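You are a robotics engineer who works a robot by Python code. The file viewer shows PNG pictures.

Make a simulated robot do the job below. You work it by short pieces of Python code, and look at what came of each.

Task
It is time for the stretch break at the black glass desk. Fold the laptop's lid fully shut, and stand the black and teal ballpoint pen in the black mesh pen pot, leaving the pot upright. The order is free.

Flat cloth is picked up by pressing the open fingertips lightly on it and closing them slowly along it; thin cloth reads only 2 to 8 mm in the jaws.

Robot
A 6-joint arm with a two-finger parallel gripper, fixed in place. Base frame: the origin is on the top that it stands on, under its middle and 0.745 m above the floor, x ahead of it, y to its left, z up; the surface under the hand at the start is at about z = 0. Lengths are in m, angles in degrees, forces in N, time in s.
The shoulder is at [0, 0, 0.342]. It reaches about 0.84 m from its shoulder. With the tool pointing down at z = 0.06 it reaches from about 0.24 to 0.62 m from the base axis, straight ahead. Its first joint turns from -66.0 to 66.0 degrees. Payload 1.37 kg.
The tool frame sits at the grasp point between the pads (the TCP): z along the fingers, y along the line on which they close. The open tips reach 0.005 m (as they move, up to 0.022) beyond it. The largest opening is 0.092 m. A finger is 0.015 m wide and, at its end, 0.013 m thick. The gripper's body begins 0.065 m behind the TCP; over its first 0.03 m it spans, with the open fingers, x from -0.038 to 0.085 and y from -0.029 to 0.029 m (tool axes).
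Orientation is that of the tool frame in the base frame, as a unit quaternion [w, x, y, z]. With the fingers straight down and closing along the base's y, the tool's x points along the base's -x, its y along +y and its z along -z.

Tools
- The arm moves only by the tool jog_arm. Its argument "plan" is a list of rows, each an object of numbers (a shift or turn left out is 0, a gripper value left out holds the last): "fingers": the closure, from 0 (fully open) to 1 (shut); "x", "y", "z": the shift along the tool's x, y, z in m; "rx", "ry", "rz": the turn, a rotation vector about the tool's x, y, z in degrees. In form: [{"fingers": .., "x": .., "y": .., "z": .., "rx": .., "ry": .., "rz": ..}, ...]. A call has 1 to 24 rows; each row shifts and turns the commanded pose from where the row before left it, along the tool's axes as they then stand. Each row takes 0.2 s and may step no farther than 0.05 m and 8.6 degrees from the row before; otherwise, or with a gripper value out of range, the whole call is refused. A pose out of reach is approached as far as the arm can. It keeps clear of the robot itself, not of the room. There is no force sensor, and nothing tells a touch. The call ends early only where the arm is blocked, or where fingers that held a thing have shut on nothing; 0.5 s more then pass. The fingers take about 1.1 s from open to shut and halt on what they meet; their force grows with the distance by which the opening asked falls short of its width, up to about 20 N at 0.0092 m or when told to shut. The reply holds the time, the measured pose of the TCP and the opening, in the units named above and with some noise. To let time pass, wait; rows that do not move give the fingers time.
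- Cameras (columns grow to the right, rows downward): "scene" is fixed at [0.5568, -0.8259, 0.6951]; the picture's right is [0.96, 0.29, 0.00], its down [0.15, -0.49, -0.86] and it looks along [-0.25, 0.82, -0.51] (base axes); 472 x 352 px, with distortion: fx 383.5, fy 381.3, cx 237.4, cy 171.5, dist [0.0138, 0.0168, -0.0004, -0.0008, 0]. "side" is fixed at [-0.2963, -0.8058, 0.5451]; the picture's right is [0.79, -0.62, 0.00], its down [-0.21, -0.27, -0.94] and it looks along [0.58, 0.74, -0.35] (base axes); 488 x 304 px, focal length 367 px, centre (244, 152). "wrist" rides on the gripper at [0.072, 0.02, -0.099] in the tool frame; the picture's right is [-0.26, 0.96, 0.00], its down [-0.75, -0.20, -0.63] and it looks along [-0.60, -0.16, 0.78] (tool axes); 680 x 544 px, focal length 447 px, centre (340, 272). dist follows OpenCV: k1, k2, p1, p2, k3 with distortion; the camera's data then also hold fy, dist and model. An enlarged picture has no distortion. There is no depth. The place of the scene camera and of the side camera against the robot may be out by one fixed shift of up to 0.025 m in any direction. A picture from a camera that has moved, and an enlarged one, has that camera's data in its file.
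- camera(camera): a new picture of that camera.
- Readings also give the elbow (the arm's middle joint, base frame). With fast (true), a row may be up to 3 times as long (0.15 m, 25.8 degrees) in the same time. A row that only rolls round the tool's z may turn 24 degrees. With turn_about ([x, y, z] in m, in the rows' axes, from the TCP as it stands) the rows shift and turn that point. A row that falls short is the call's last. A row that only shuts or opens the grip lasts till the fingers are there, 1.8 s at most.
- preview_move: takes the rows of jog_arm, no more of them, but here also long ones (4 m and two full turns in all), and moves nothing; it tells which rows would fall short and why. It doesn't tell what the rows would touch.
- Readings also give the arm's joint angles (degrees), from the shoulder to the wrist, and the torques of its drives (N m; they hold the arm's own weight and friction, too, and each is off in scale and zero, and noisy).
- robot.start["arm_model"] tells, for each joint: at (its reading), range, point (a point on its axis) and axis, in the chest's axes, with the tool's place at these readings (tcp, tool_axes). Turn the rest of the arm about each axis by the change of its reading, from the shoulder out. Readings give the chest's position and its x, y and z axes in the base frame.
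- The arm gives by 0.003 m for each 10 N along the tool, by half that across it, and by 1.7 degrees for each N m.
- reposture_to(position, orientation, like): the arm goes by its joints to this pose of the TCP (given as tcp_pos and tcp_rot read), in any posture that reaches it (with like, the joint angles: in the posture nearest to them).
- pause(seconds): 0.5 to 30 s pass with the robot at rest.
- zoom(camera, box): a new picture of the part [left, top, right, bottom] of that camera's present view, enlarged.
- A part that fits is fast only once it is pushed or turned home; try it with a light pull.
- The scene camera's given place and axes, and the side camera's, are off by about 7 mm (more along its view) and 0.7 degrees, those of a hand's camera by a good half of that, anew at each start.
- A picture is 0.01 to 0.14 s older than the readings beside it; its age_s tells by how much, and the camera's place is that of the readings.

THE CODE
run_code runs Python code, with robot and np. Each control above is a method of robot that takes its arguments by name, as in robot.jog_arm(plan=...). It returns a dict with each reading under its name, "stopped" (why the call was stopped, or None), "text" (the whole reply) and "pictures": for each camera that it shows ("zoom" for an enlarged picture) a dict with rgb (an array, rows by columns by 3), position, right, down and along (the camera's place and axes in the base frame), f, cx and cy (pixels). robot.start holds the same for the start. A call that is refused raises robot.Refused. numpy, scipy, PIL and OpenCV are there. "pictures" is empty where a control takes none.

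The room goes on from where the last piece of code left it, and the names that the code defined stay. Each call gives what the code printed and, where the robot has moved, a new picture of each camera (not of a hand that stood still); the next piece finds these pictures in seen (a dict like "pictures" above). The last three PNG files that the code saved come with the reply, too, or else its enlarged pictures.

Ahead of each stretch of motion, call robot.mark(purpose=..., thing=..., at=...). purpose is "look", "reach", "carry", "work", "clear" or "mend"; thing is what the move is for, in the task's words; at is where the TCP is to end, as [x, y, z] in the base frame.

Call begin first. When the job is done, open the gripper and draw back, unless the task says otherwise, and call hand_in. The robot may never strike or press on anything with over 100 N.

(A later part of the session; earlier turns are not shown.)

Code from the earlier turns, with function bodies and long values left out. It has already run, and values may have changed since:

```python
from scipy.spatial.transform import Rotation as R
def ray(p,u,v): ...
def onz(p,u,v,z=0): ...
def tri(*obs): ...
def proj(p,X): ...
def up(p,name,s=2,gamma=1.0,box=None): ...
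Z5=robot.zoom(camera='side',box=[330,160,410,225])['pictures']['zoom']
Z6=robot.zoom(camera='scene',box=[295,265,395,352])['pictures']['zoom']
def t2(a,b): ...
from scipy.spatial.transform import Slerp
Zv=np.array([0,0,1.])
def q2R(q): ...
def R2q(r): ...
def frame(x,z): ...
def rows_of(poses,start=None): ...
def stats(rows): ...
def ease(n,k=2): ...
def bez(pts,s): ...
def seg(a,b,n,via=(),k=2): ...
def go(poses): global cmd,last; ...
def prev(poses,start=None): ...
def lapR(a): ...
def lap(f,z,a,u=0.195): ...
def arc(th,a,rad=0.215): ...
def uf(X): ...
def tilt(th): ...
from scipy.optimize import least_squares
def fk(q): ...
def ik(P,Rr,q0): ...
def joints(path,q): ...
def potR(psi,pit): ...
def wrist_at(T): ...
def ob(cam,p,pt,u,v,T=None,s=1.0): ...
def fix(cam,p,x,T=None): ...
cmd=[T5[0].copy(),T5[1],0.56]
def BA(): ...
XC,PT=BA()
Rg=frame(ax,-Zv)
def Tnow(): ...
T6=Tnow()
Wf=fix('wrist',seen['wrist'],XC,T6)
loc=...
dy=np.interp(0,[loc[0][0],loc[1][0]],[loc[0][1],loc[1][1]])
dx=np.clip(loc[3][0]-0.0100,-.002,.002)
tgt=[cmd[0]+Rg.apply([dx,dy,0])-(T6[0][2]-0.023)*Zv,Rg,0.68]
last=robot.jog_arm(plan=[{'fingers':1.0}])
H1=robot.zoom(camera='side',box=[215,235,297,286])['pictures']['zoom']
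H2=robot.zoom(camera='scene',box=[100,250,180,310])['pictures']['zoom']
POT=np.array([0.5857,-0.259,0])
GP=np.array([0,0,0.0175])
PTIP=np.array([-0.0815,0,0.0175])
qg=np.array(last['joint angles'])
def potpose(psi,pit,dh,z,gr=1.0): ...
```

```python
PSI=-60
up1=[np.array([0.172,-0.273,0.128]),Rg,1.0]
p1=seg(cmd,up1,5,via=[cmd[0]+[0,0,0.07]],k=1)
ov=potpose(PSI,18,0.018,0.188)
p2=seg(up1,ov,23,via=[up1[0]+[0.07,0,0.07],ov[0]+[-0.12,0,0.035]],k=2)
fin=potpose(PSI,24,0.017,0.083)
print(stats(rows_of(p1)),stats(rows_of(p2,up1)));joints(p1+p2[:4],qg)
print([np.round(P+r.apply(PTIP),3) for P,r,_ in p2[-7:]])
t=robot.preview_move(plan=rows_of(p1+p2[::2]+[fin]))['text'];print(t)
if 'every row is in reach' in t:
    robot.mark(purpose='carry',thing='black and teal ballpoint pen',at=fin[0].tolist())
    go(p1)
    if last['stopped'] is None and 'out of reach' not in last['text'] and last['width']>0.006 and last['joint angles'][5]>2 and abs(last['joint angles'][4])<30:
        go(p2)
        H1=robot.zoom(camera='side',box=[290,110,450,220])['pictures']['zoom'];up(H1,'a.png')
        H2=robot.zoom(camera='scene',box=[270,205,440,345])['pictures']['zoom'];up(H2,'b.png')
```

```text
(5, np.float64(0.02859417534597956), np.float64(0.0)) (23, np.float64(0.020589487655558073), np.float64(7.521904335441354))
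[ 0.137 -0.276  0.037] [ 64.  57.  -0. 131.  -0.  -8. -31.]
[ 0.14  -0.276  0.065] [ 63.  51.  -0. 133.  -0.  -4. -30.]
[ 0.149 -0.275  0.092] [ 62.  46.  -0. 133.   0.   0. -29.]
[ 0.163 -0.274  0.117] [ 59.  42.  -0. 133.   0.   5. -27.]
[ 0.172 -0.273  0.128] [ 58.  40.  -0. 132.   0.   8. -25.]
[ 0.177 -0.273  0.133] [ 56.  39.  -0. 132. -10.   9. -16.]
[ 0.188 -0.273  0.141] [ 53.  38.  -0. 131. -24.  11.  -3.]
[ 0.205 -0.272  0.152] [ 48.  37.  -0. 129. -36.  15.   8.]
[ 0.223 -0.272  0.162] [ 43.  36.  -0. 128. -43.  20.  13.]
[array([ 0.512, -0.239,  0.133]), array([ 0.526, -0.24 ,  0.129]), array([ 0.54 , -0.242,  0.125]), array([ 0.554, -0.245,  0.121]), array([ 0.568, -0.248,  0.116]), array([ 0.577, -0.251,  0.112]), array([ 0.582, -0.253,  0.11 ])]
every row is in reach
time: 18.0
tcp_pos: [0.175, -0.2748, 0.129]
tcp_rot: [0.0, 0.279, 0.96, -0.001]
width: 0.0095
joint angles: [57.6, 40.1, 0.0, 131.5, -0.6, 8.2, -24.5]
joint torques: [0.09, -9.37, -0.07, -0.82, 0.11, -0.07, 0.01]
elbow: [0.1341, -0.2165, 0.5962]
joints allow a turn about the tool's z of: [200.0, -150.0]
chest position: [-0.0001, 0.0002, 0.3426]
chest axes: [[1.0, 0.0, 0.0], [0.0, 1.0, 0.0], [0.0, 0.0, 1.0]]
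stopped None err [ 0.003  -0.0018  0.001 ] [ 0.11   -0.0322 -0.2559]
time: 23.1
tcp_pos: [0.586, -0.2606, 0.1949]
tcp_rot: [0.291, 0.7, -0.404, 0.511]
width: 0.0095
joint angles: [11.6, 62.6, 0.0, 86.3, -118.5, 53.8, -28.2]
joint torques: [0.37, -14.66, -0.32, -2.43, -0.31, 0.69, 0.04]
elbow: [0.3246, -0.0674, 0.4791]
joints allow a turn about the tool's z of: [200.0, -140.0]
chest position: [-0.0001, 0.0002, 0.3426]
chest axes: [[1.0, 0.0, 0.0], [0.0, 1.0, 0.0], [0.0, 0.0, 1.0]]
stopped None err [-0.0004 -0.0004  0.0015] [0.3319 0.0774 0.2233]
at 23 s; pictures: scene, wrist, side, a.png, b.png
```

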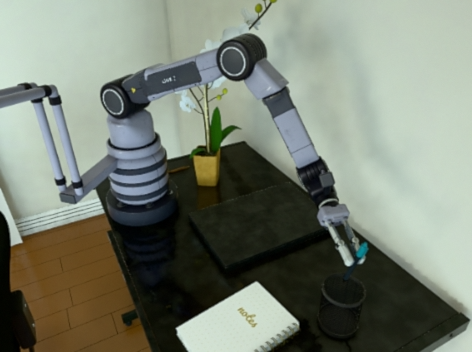

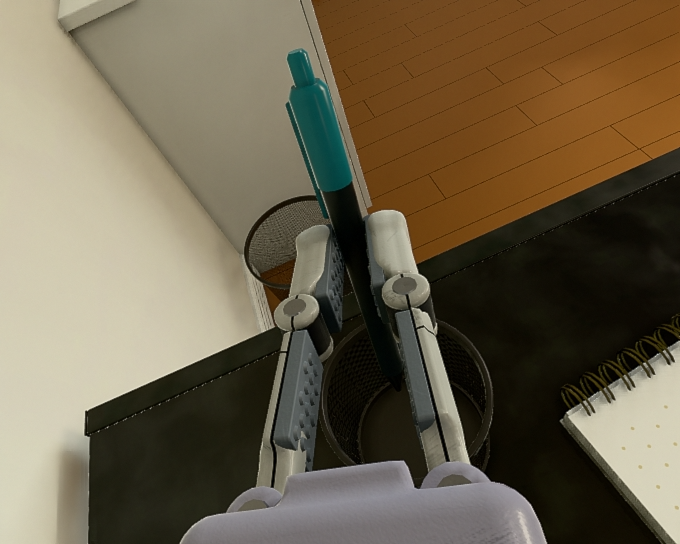

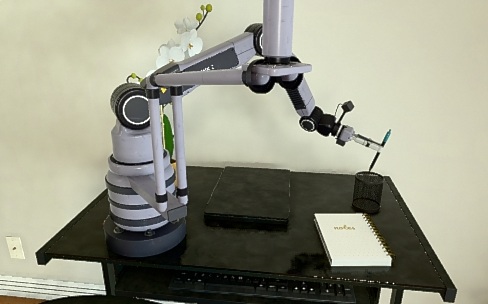

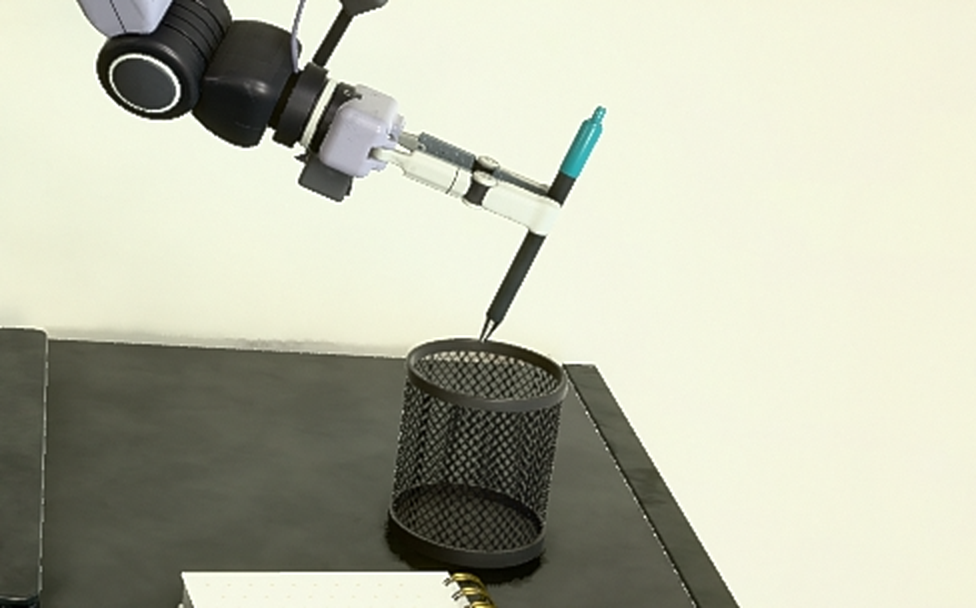

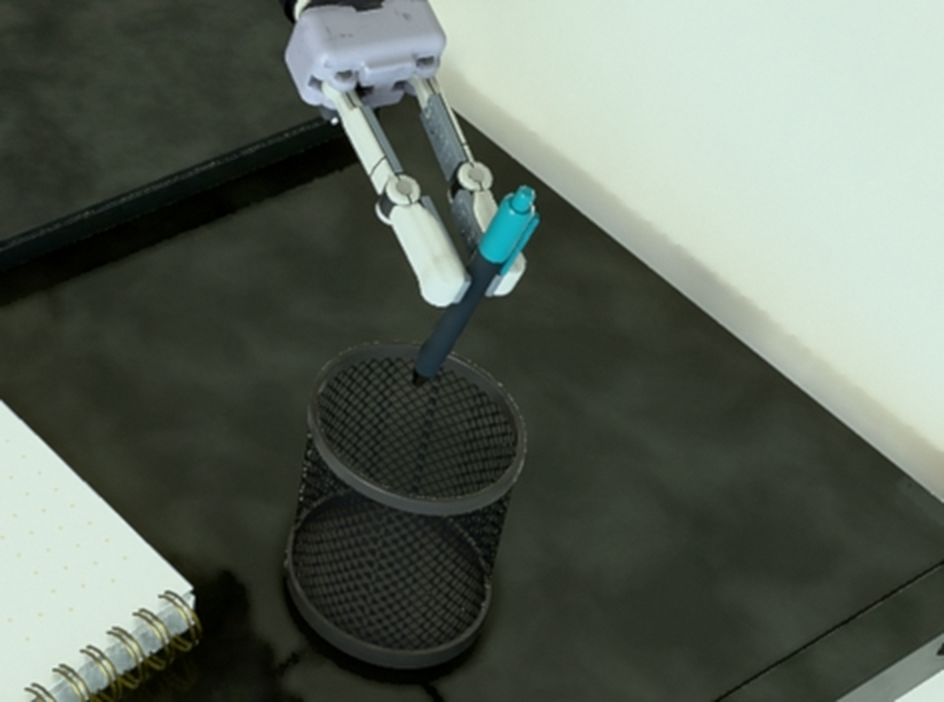

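```python
T7=Tnow();Hs,Hc=fix('side',H1,XC),fix('scene',H2,XC)
print('tip',tri((Hs,483/2,341/2),(Hc,414/2,390/2))[0],T7[0]+T7[1].apply(PTIP))
print('cap',tri((Hs,602/2,109/2),(Hc,526/2,192/2))[0],T7[0]+T7[1].apply(PTIP+[0.140,0,0]))
print('pin',tri((Hs,484/2,178/2),(Hc,404/2,187/2))[0],T7[0]+T7[1].apply([.0083,.0145,-.018]))
Wf=fix('wrist',seen['wrist'],XC,T7)
pts=np.array([onz(Wf,*p,0.095) for p in [(322,400),(333,445),(493,395),(484,440),(470,343),(345,343),(440,323)]])
sol=least_squares(lambda c:np.linalg.norm(pts[:,:2]-c[:2],axis=1)-c[2],[.585,-.259,.04]);print('rim by wrist',sol.x,sol.fun)
ang=np.radians(np.arange(0,360,2))
rim=np.concatenate([POT+np.c_[r*np.cos(ang),r*np.sin(ang),0*ang+z] for r in (.0375,.041) for z in (.095,.09,.08,.07)])
def clear(pose,w):
    Lp=pose[1].inv().apply(rim-pose[0]);Lp[:,1]=abs(Lp[:,1]);out=[]
    for lo,hi in [([-.0078,w/2,-.07],[.0078,w/2+.014,.022]),([-.009,w/2,-.025],[.009,w/2+.016,-.011]),([-.045,0,-.12],[.03,.03,-.065])]:
        out.append(np.linalg.norm(np.maximum(0,np.maximum(np.array(lo)-Lp,Lp-hi)),axis=1).min())
    out.append(np.hypot(Lp[:,1],Lp[:,2]-.0175).min()-.0055)
    return np.array(out)
for pit,dh,z in [(24,.017,.083),(28,.017,.079),(30,.014,.077),(32,.013,.075),(33,.012,.073)]:
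    f_=potpose(PSI,pit,dh,z);tp=f_[0]+f_[1].apply(PTIP)
    print(pit,clear(f_,.01),clear(f_,.02),'tip r,z',np.linalg.norm((tp-POT)[:2]),tp[2])
```

```text
tip [ 0.5824 -0.2576  0.1107] [ 0.5821 -0.2531  0.112 ]
cap [ 0.6035 -0.2914  0.2433] [ 0.6032 -0.2907  0.2452]
pin [ 0.5665 -0.2546  0.2049] [ 0.5661 -0.2554  0.2083]
rim by wrist [ 0.5868 -0.26    0.0402] [-0.0002  0.0001 -0.      0.      0.0001  0.0002 -0.0001]
24 [0.0014 0.0049 0.0246 0.0083] [0.0001 0.002  0.0246 0.0083] tip r,z 0.016149036410677702 0.008546045202128025
28 [0.0013 0.0051 0.0238 0.0051] [0.     0.0019 0.0238 0.0051] tip r,z 0.021261932367050134 0.007039771181997445
30 [0.     0.0031 0.0259 0.0059] [0.     0.0002 0.0259 0.0059] tip r,z 0.026749999999999958 0.006418929591568229
32 [0.     0.0027 0.0261 0.0047] [0.     0.     0.0261 0.0047] tip r,z 0.03018842003500629 0.0058840801632512735
33 [0.     0.0025 0.0261 0.0039] [0.     0.     0.0261 0.0039] tip r,z 0.032388081353724715 0.004648348712447931
at 23 s; pictures: none, as the robot has not moved
```

```python
POT=np.array([0.5862,-0.2590,0])
rim=np.concatenate([POT+np.c_[r*np.cos(ang),r*np.sin(ang),0*ang+z] for r in (.0375,.041) for z in (.095,.09,.085,.08,.07)])
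for pit in (18,22,26,29,32,34):
    best=None
    for dh in np.arange(.010,.028,.001):
        for z in np.arange(.072,.10,.001):
            f_=potpose(PSI,pit,dh,z);tp=f_[0]+f_[1].apply(PTIP);c=np.minimum(clear(f_,.01),clear(f_,.017))
            if c.min()>=.0028 and np.linalg.norm((tp-POT)[:2])<.034:
                if best is None or tp[2]<best[0]: best=(round(tp[2],4),round(dh,3),round(z,3),c,round(np.linalg.norm((tp-POT)[:2]),4))
                break
    print(pit,best)
```

```text
18 (np.float64(0.0135), np.float64(0.02), np.float64(0.091), array([0.003 , 0.0038, 0.0232, 0.0099]), np.float64(0.0052))
22 (np.float64(0.0114), np.float64(0.019), np.float64(0.087), array([0.003 , 0.0034, 0.0239, 0.0087]), np.float64(0.0115))
26 (np.float64(0.0097), np.float64(0.02), np.float64(0.083), array([0.0028, 0.0047, 0.0224, 0.005 ]), np.float64(0.0157))
29 (np.float64(0.0097), np.float64(0.018), np.float64(0.081), array([0.0031, 0.0037, 0.0241, 0.0048]), np.float64(0.0215))
32 (np.float64(0.0099), np.float64(0.017), np.float64(0.079), array([0.0033, 0.0035, 0.0248, 0.0034]), np.float64(0.0262))
34 (np.float64(0.0104), np.float64(0.016), np.float64(0.078), array([0.0035, 0.0031, 0.0257, 0.0028]), np.float64(0.0296))
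at 23 s; pictures: none, as the robot has not moved
```

```python
fin=potpose(PSI,27,0.0195,0.083)
robot.mark(purpose='carry',thing='black and teal ballpoint pen',at=fin[0].tolist())
go(seg(cmd,fin,9,k=3))
T8=Tnow();print(clear(T8,.01),clear(T8,.017),T8[0]+T8[1].apply(PTIP))
H1=robot.zoom(camera='side',box=[330,160,410,225])['pictures']['zoom'];up(H1,'a.png')
H2=robot.zoom(camera='scene',box=[295,265,395,352])['pictures']['zoom'];up(H2,'b.png')
```

```text
time: 25.4
tcp_pos: [0.588, -0.2638, 0.0911]
tcp_rot: [0.261, 0.737, -0.427, 0.454]
width: 0.0095
joint angles: [12.7, 74.0, 0.0, 77.4, -115.8, 46.7, -28.7]
joint torques: [-0.15, -14.37, -0.52, -2.91, -0.29, 0.73, 0.05]
elbow: [0.3411, -0.0792, 0.4101]
joints allow a turn about the tool's z of: [200.0, -140.0]
chest position: [-0.0001, 0.0002, 0.3426]
chest axes: [[1.0, 0.0, 0.0], [0.0, 1.0, 0.0], [0.0, 0.0, 1.0]]
stopped None err [-0.0002 -0.0014  0.0002] [0.0171 0.1677 0.1843]
[0.0036 0.007  0.0221 0.0042] [0.002  0.0044 0.0221 0.0042] [ 0.5776 -0.2453  0.0105]
at 25 s; pictures: scene, wrist, side, a.png, b.png
```

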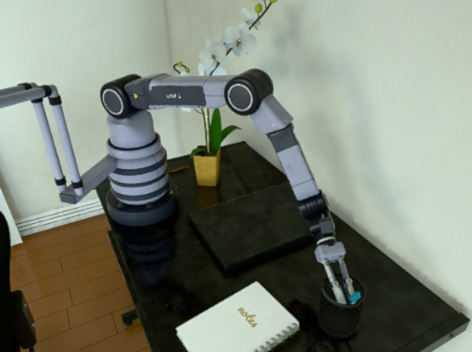

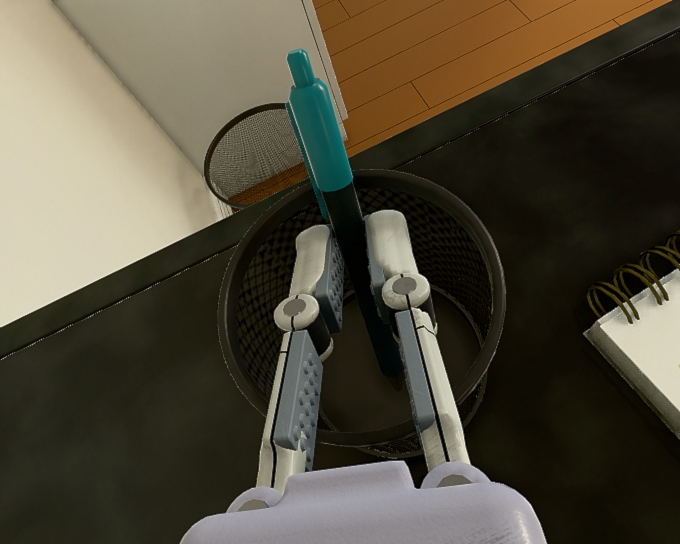

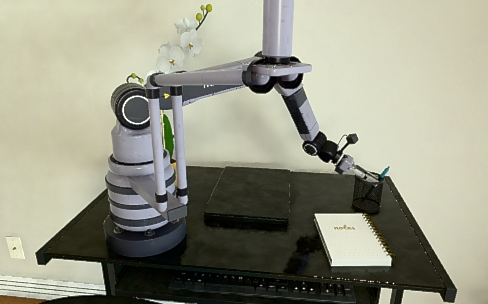

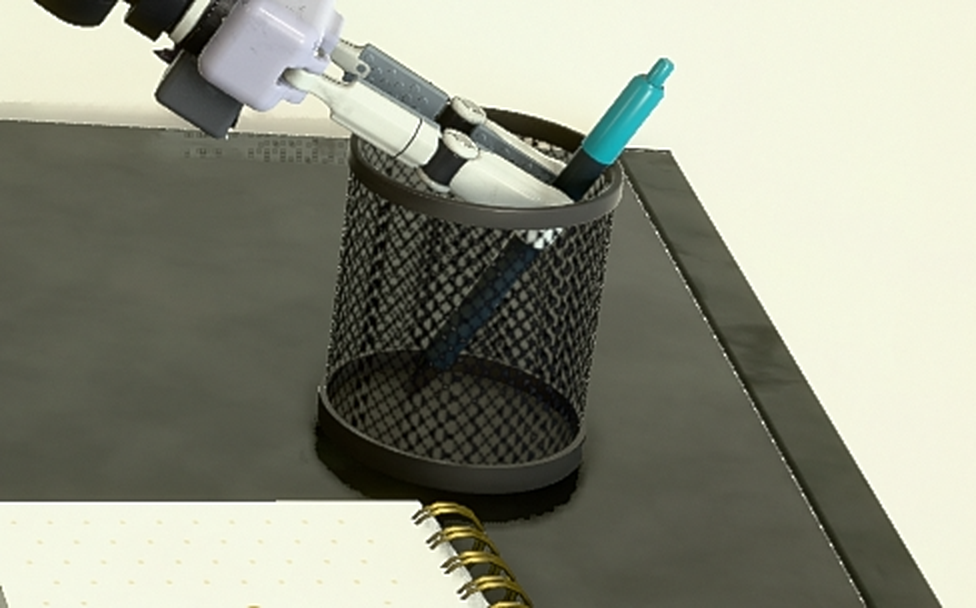

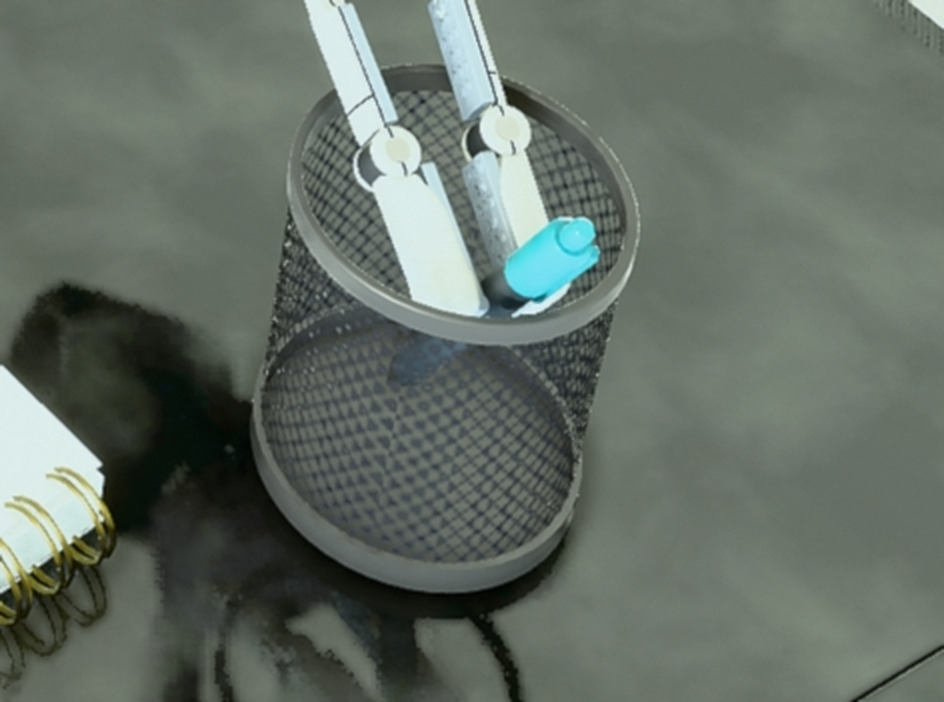

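```python
Rp,h=potR(PSI,27)
away=[cmd[0]-0.075*h+0.115*Zv,Rp,0.0]
robot.mark(purpose='clear',thing='black and teal ballpoint pen',at=away[0].tolist())
last=robot.jog_arm(plan=[{'fingers':0.795}]);cmd[2]=0.795;print(last['text'])
H1=robot.zoom(camera='side',box=[330,160,410,225])['pictures']['zoom'];up(H1,'a.png')
H2=robot.zoom(camera='scene',box=[295,265,395,352])['pictures']['zoom'];up(H2,'b.png')
```

```text
time: 25.9
tcp_pos: [0.588, -0.2638, 0.0911]
tcp_rot: [0.262, 0.737, -0.427, 0.454]
width: 0.0188
joint angles: [12.7, 74.0, 0.0, 77.4, -115.8, 46.7, -28.7]
joint torques: [0.07, -14.52, -0.37, -2.62, -0.26, 0.67, -0.01]
elbow: [0.3411, -0.0792, 0.4101]
joints allow a turn about the tool's z of: [200.0, -140.0]
chest position: [-0.0001, 0.0002, 0.3426]
chest axes: [[1.0, 0.0, 0.0], [0.0, 1.0, 0.0], [0.0, 0.0, 1.0]]
at 26 s; pictures: scene, wrist, side, a.png, b.png
```

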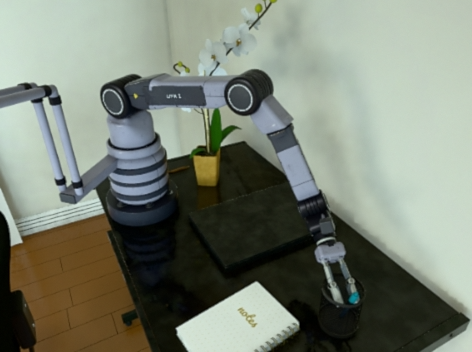

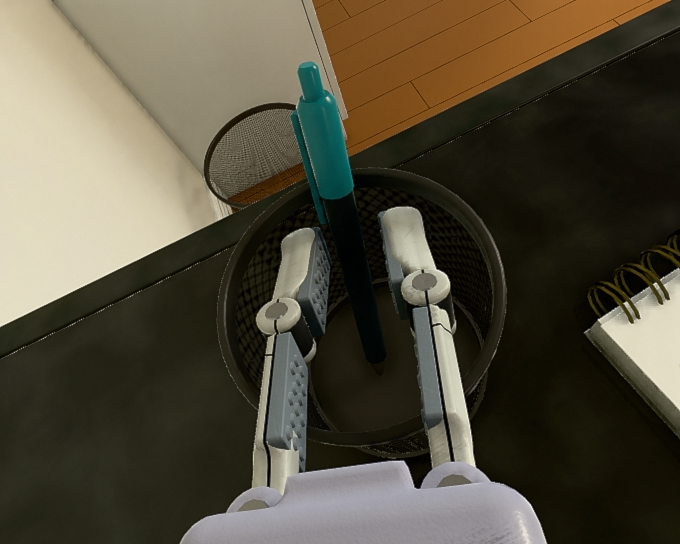

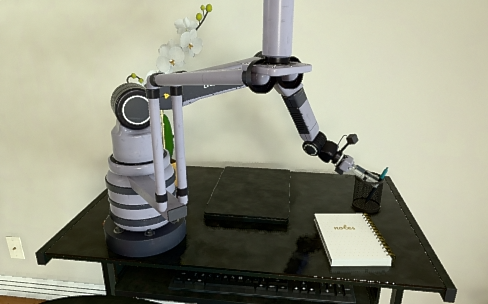

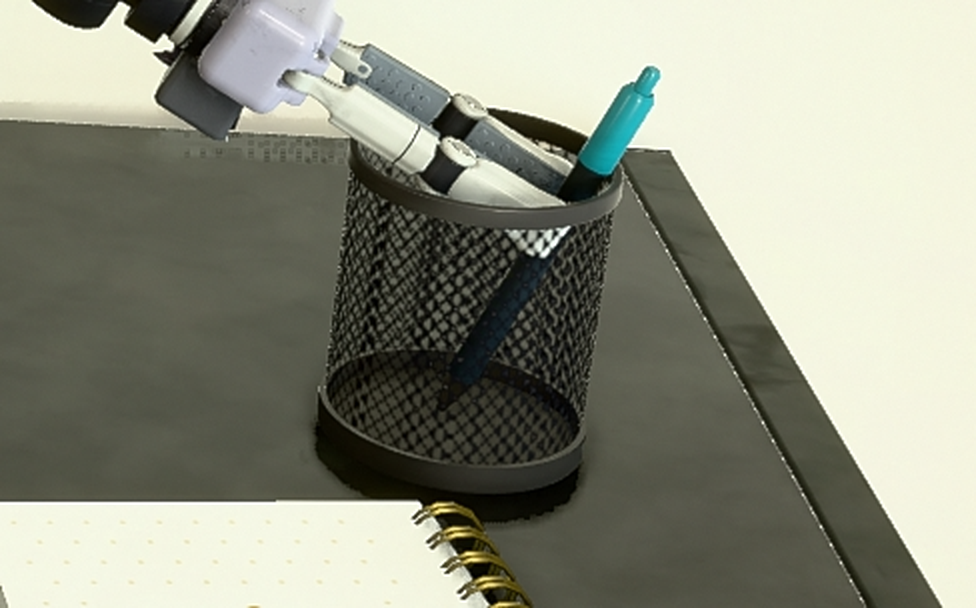

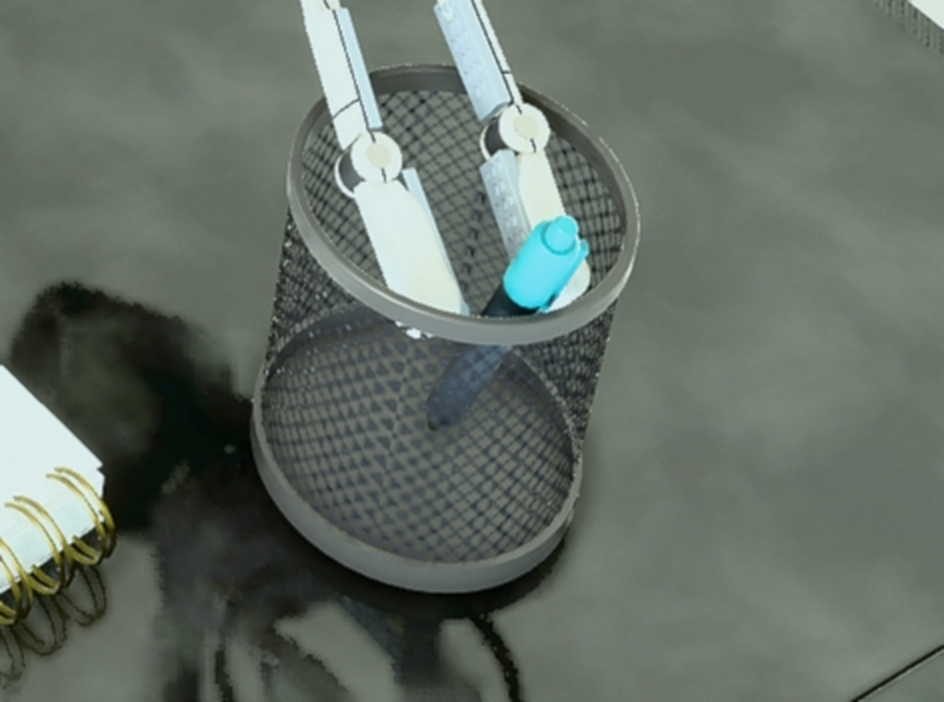

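```python
path=seg(cmd,away,9,k=2)
for p in path: p[2]=float(np.interp(p[0][2]-cmd[0][2],[0.036,0.105],[0.795,0.0]))
print([(round(p[0][2],3),round(p[2],2),round(clear(p,.092*(1-p[2]))[:3].min(),4)) for p in path])
go(path)
robot.pause(seconds=1.0)
H1=robot.zoom(camera='side',box=[330,160,410,225])['pictures']['zoom'];up(H1,'a.png')
H2=robot.zoom(camera='scene',box=[180,170,400,352])['pictures']['zoom'];up(H2,'b.png',gamma=0.7)
Q=robot.zoom(camera='side',box=[195,180,300,240])['pictures']['zoom'];up(Q,'c.png')
```

```text
[(np.float64(0.096), 0.8, np.float64(0.0045)), (np.float64(0.107), 0.8, np.float64(0.0105)), (np.float64(0.124), 0.8, np.float64(0.0184)), (np.float64(0.14), 0.64, np.float64(0.0287)), (np.float64(0.157), 0.45, np.float64(0.0447)), (np.float64(0.173), 0.26, np.float64(0.0615)), (np.float64(0.19), 0.07, np.float64(0.0802)), (np.float64(0.2), 0.0, np.float64(0.0929)), (np.float64(0.206), 0.0, np.float64(0.0989))]
time: 28.2
tcp_pos: [0.5507, -0.1986, 0.2086]
tcp_rot: [0.261, 0.739, -0.425, 0.452]
width: 0.0922
joint angles: [6.0, 53.6, 0.0, 98.1, -108.8, 49.5, -30.4]
joint torques: [-0.01, -13.19, -0.16, -2.35, -0.27, 0.69, 0.07]
elbow: [0.3054, -0.0295, 0.5316]
joints allow a turn about the tool's z of: [200.0, -140.0]
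chest position: [-0.0001, 0.0002, 0.3426]
chest axes: [[1.0, 0.0, 0.0], [0.0, 1.0, 0.0], [0.0, 0.0, 1.0]]
stopped None err [ 0.     -0.0012  0.0027] [ 0.083  -0.0454 -0.1426]
at 29 s; pictures: scene, wrist, side, a.png, b.png, c.png
```

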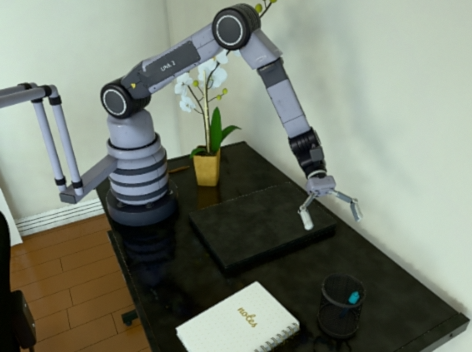

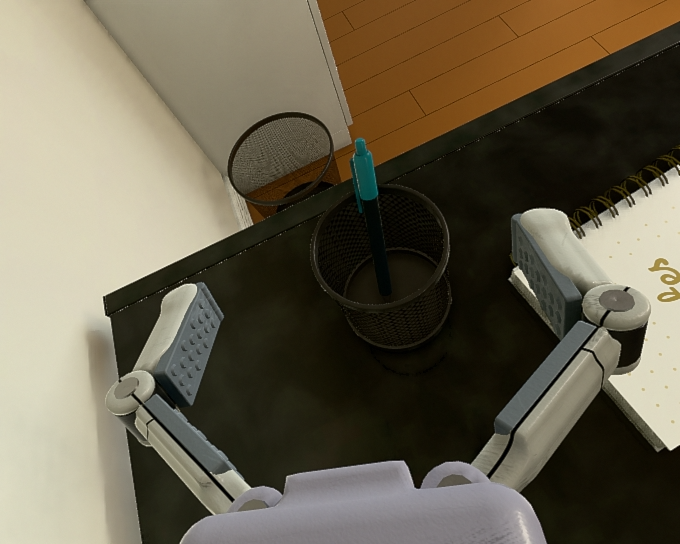

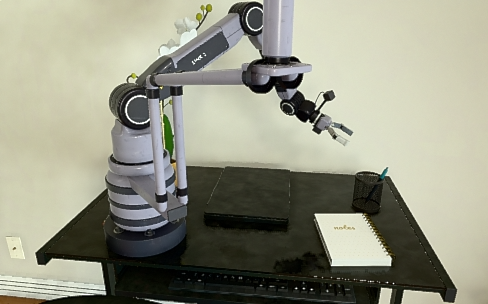

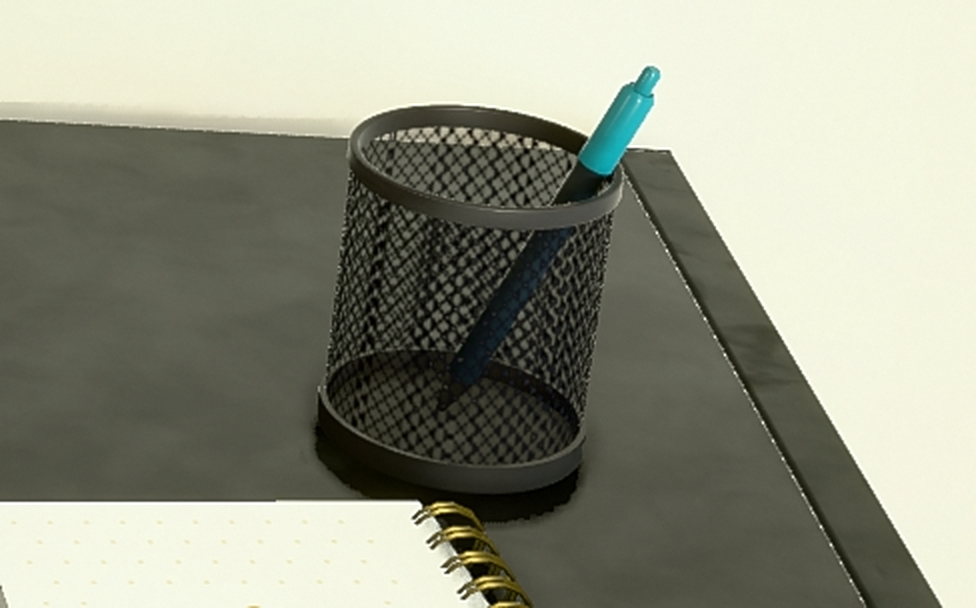

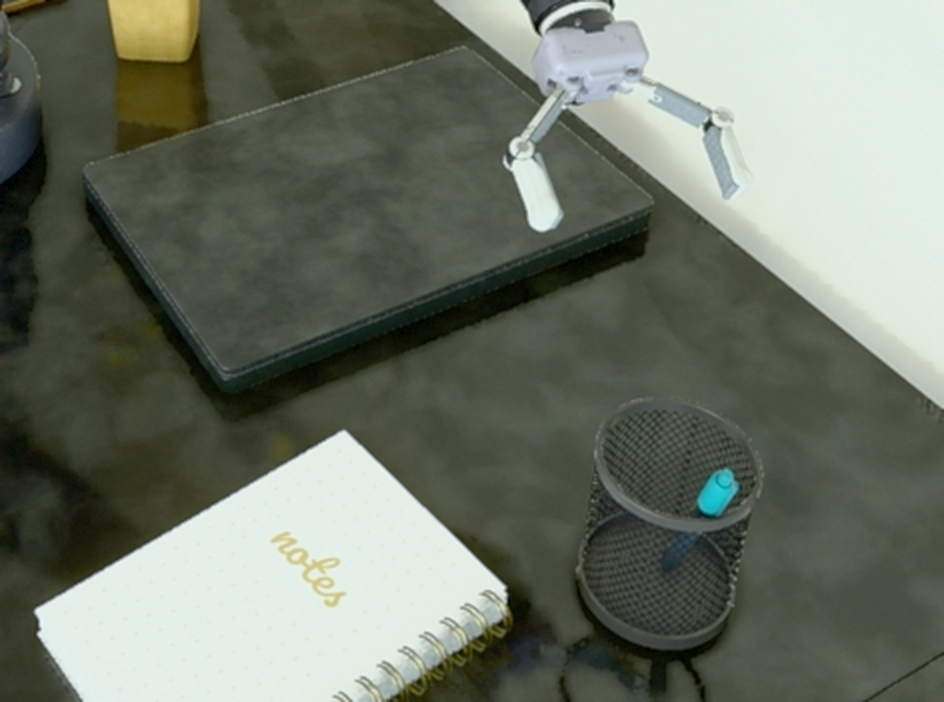

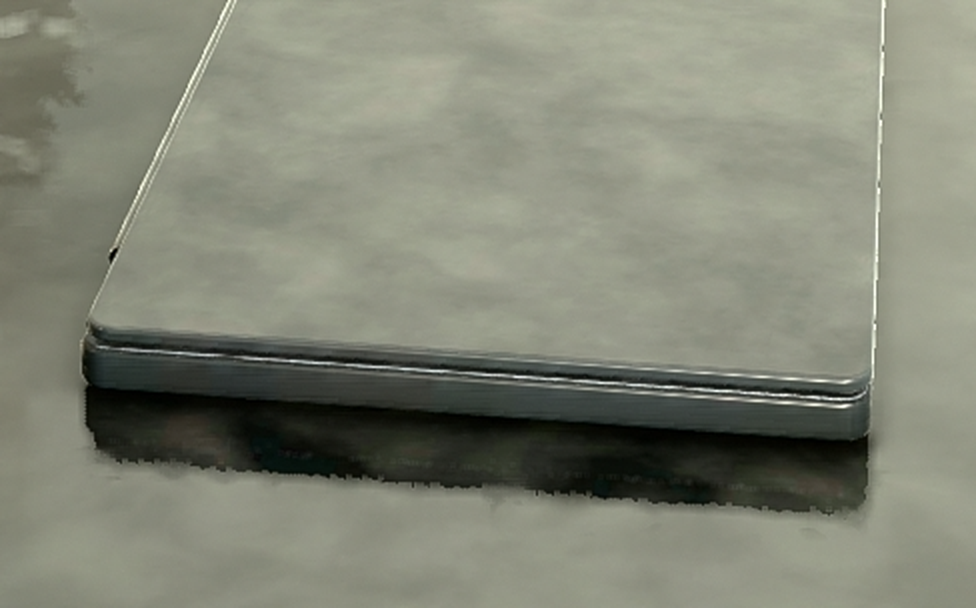

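Request:
hand_in()

```text
Handed in.
```

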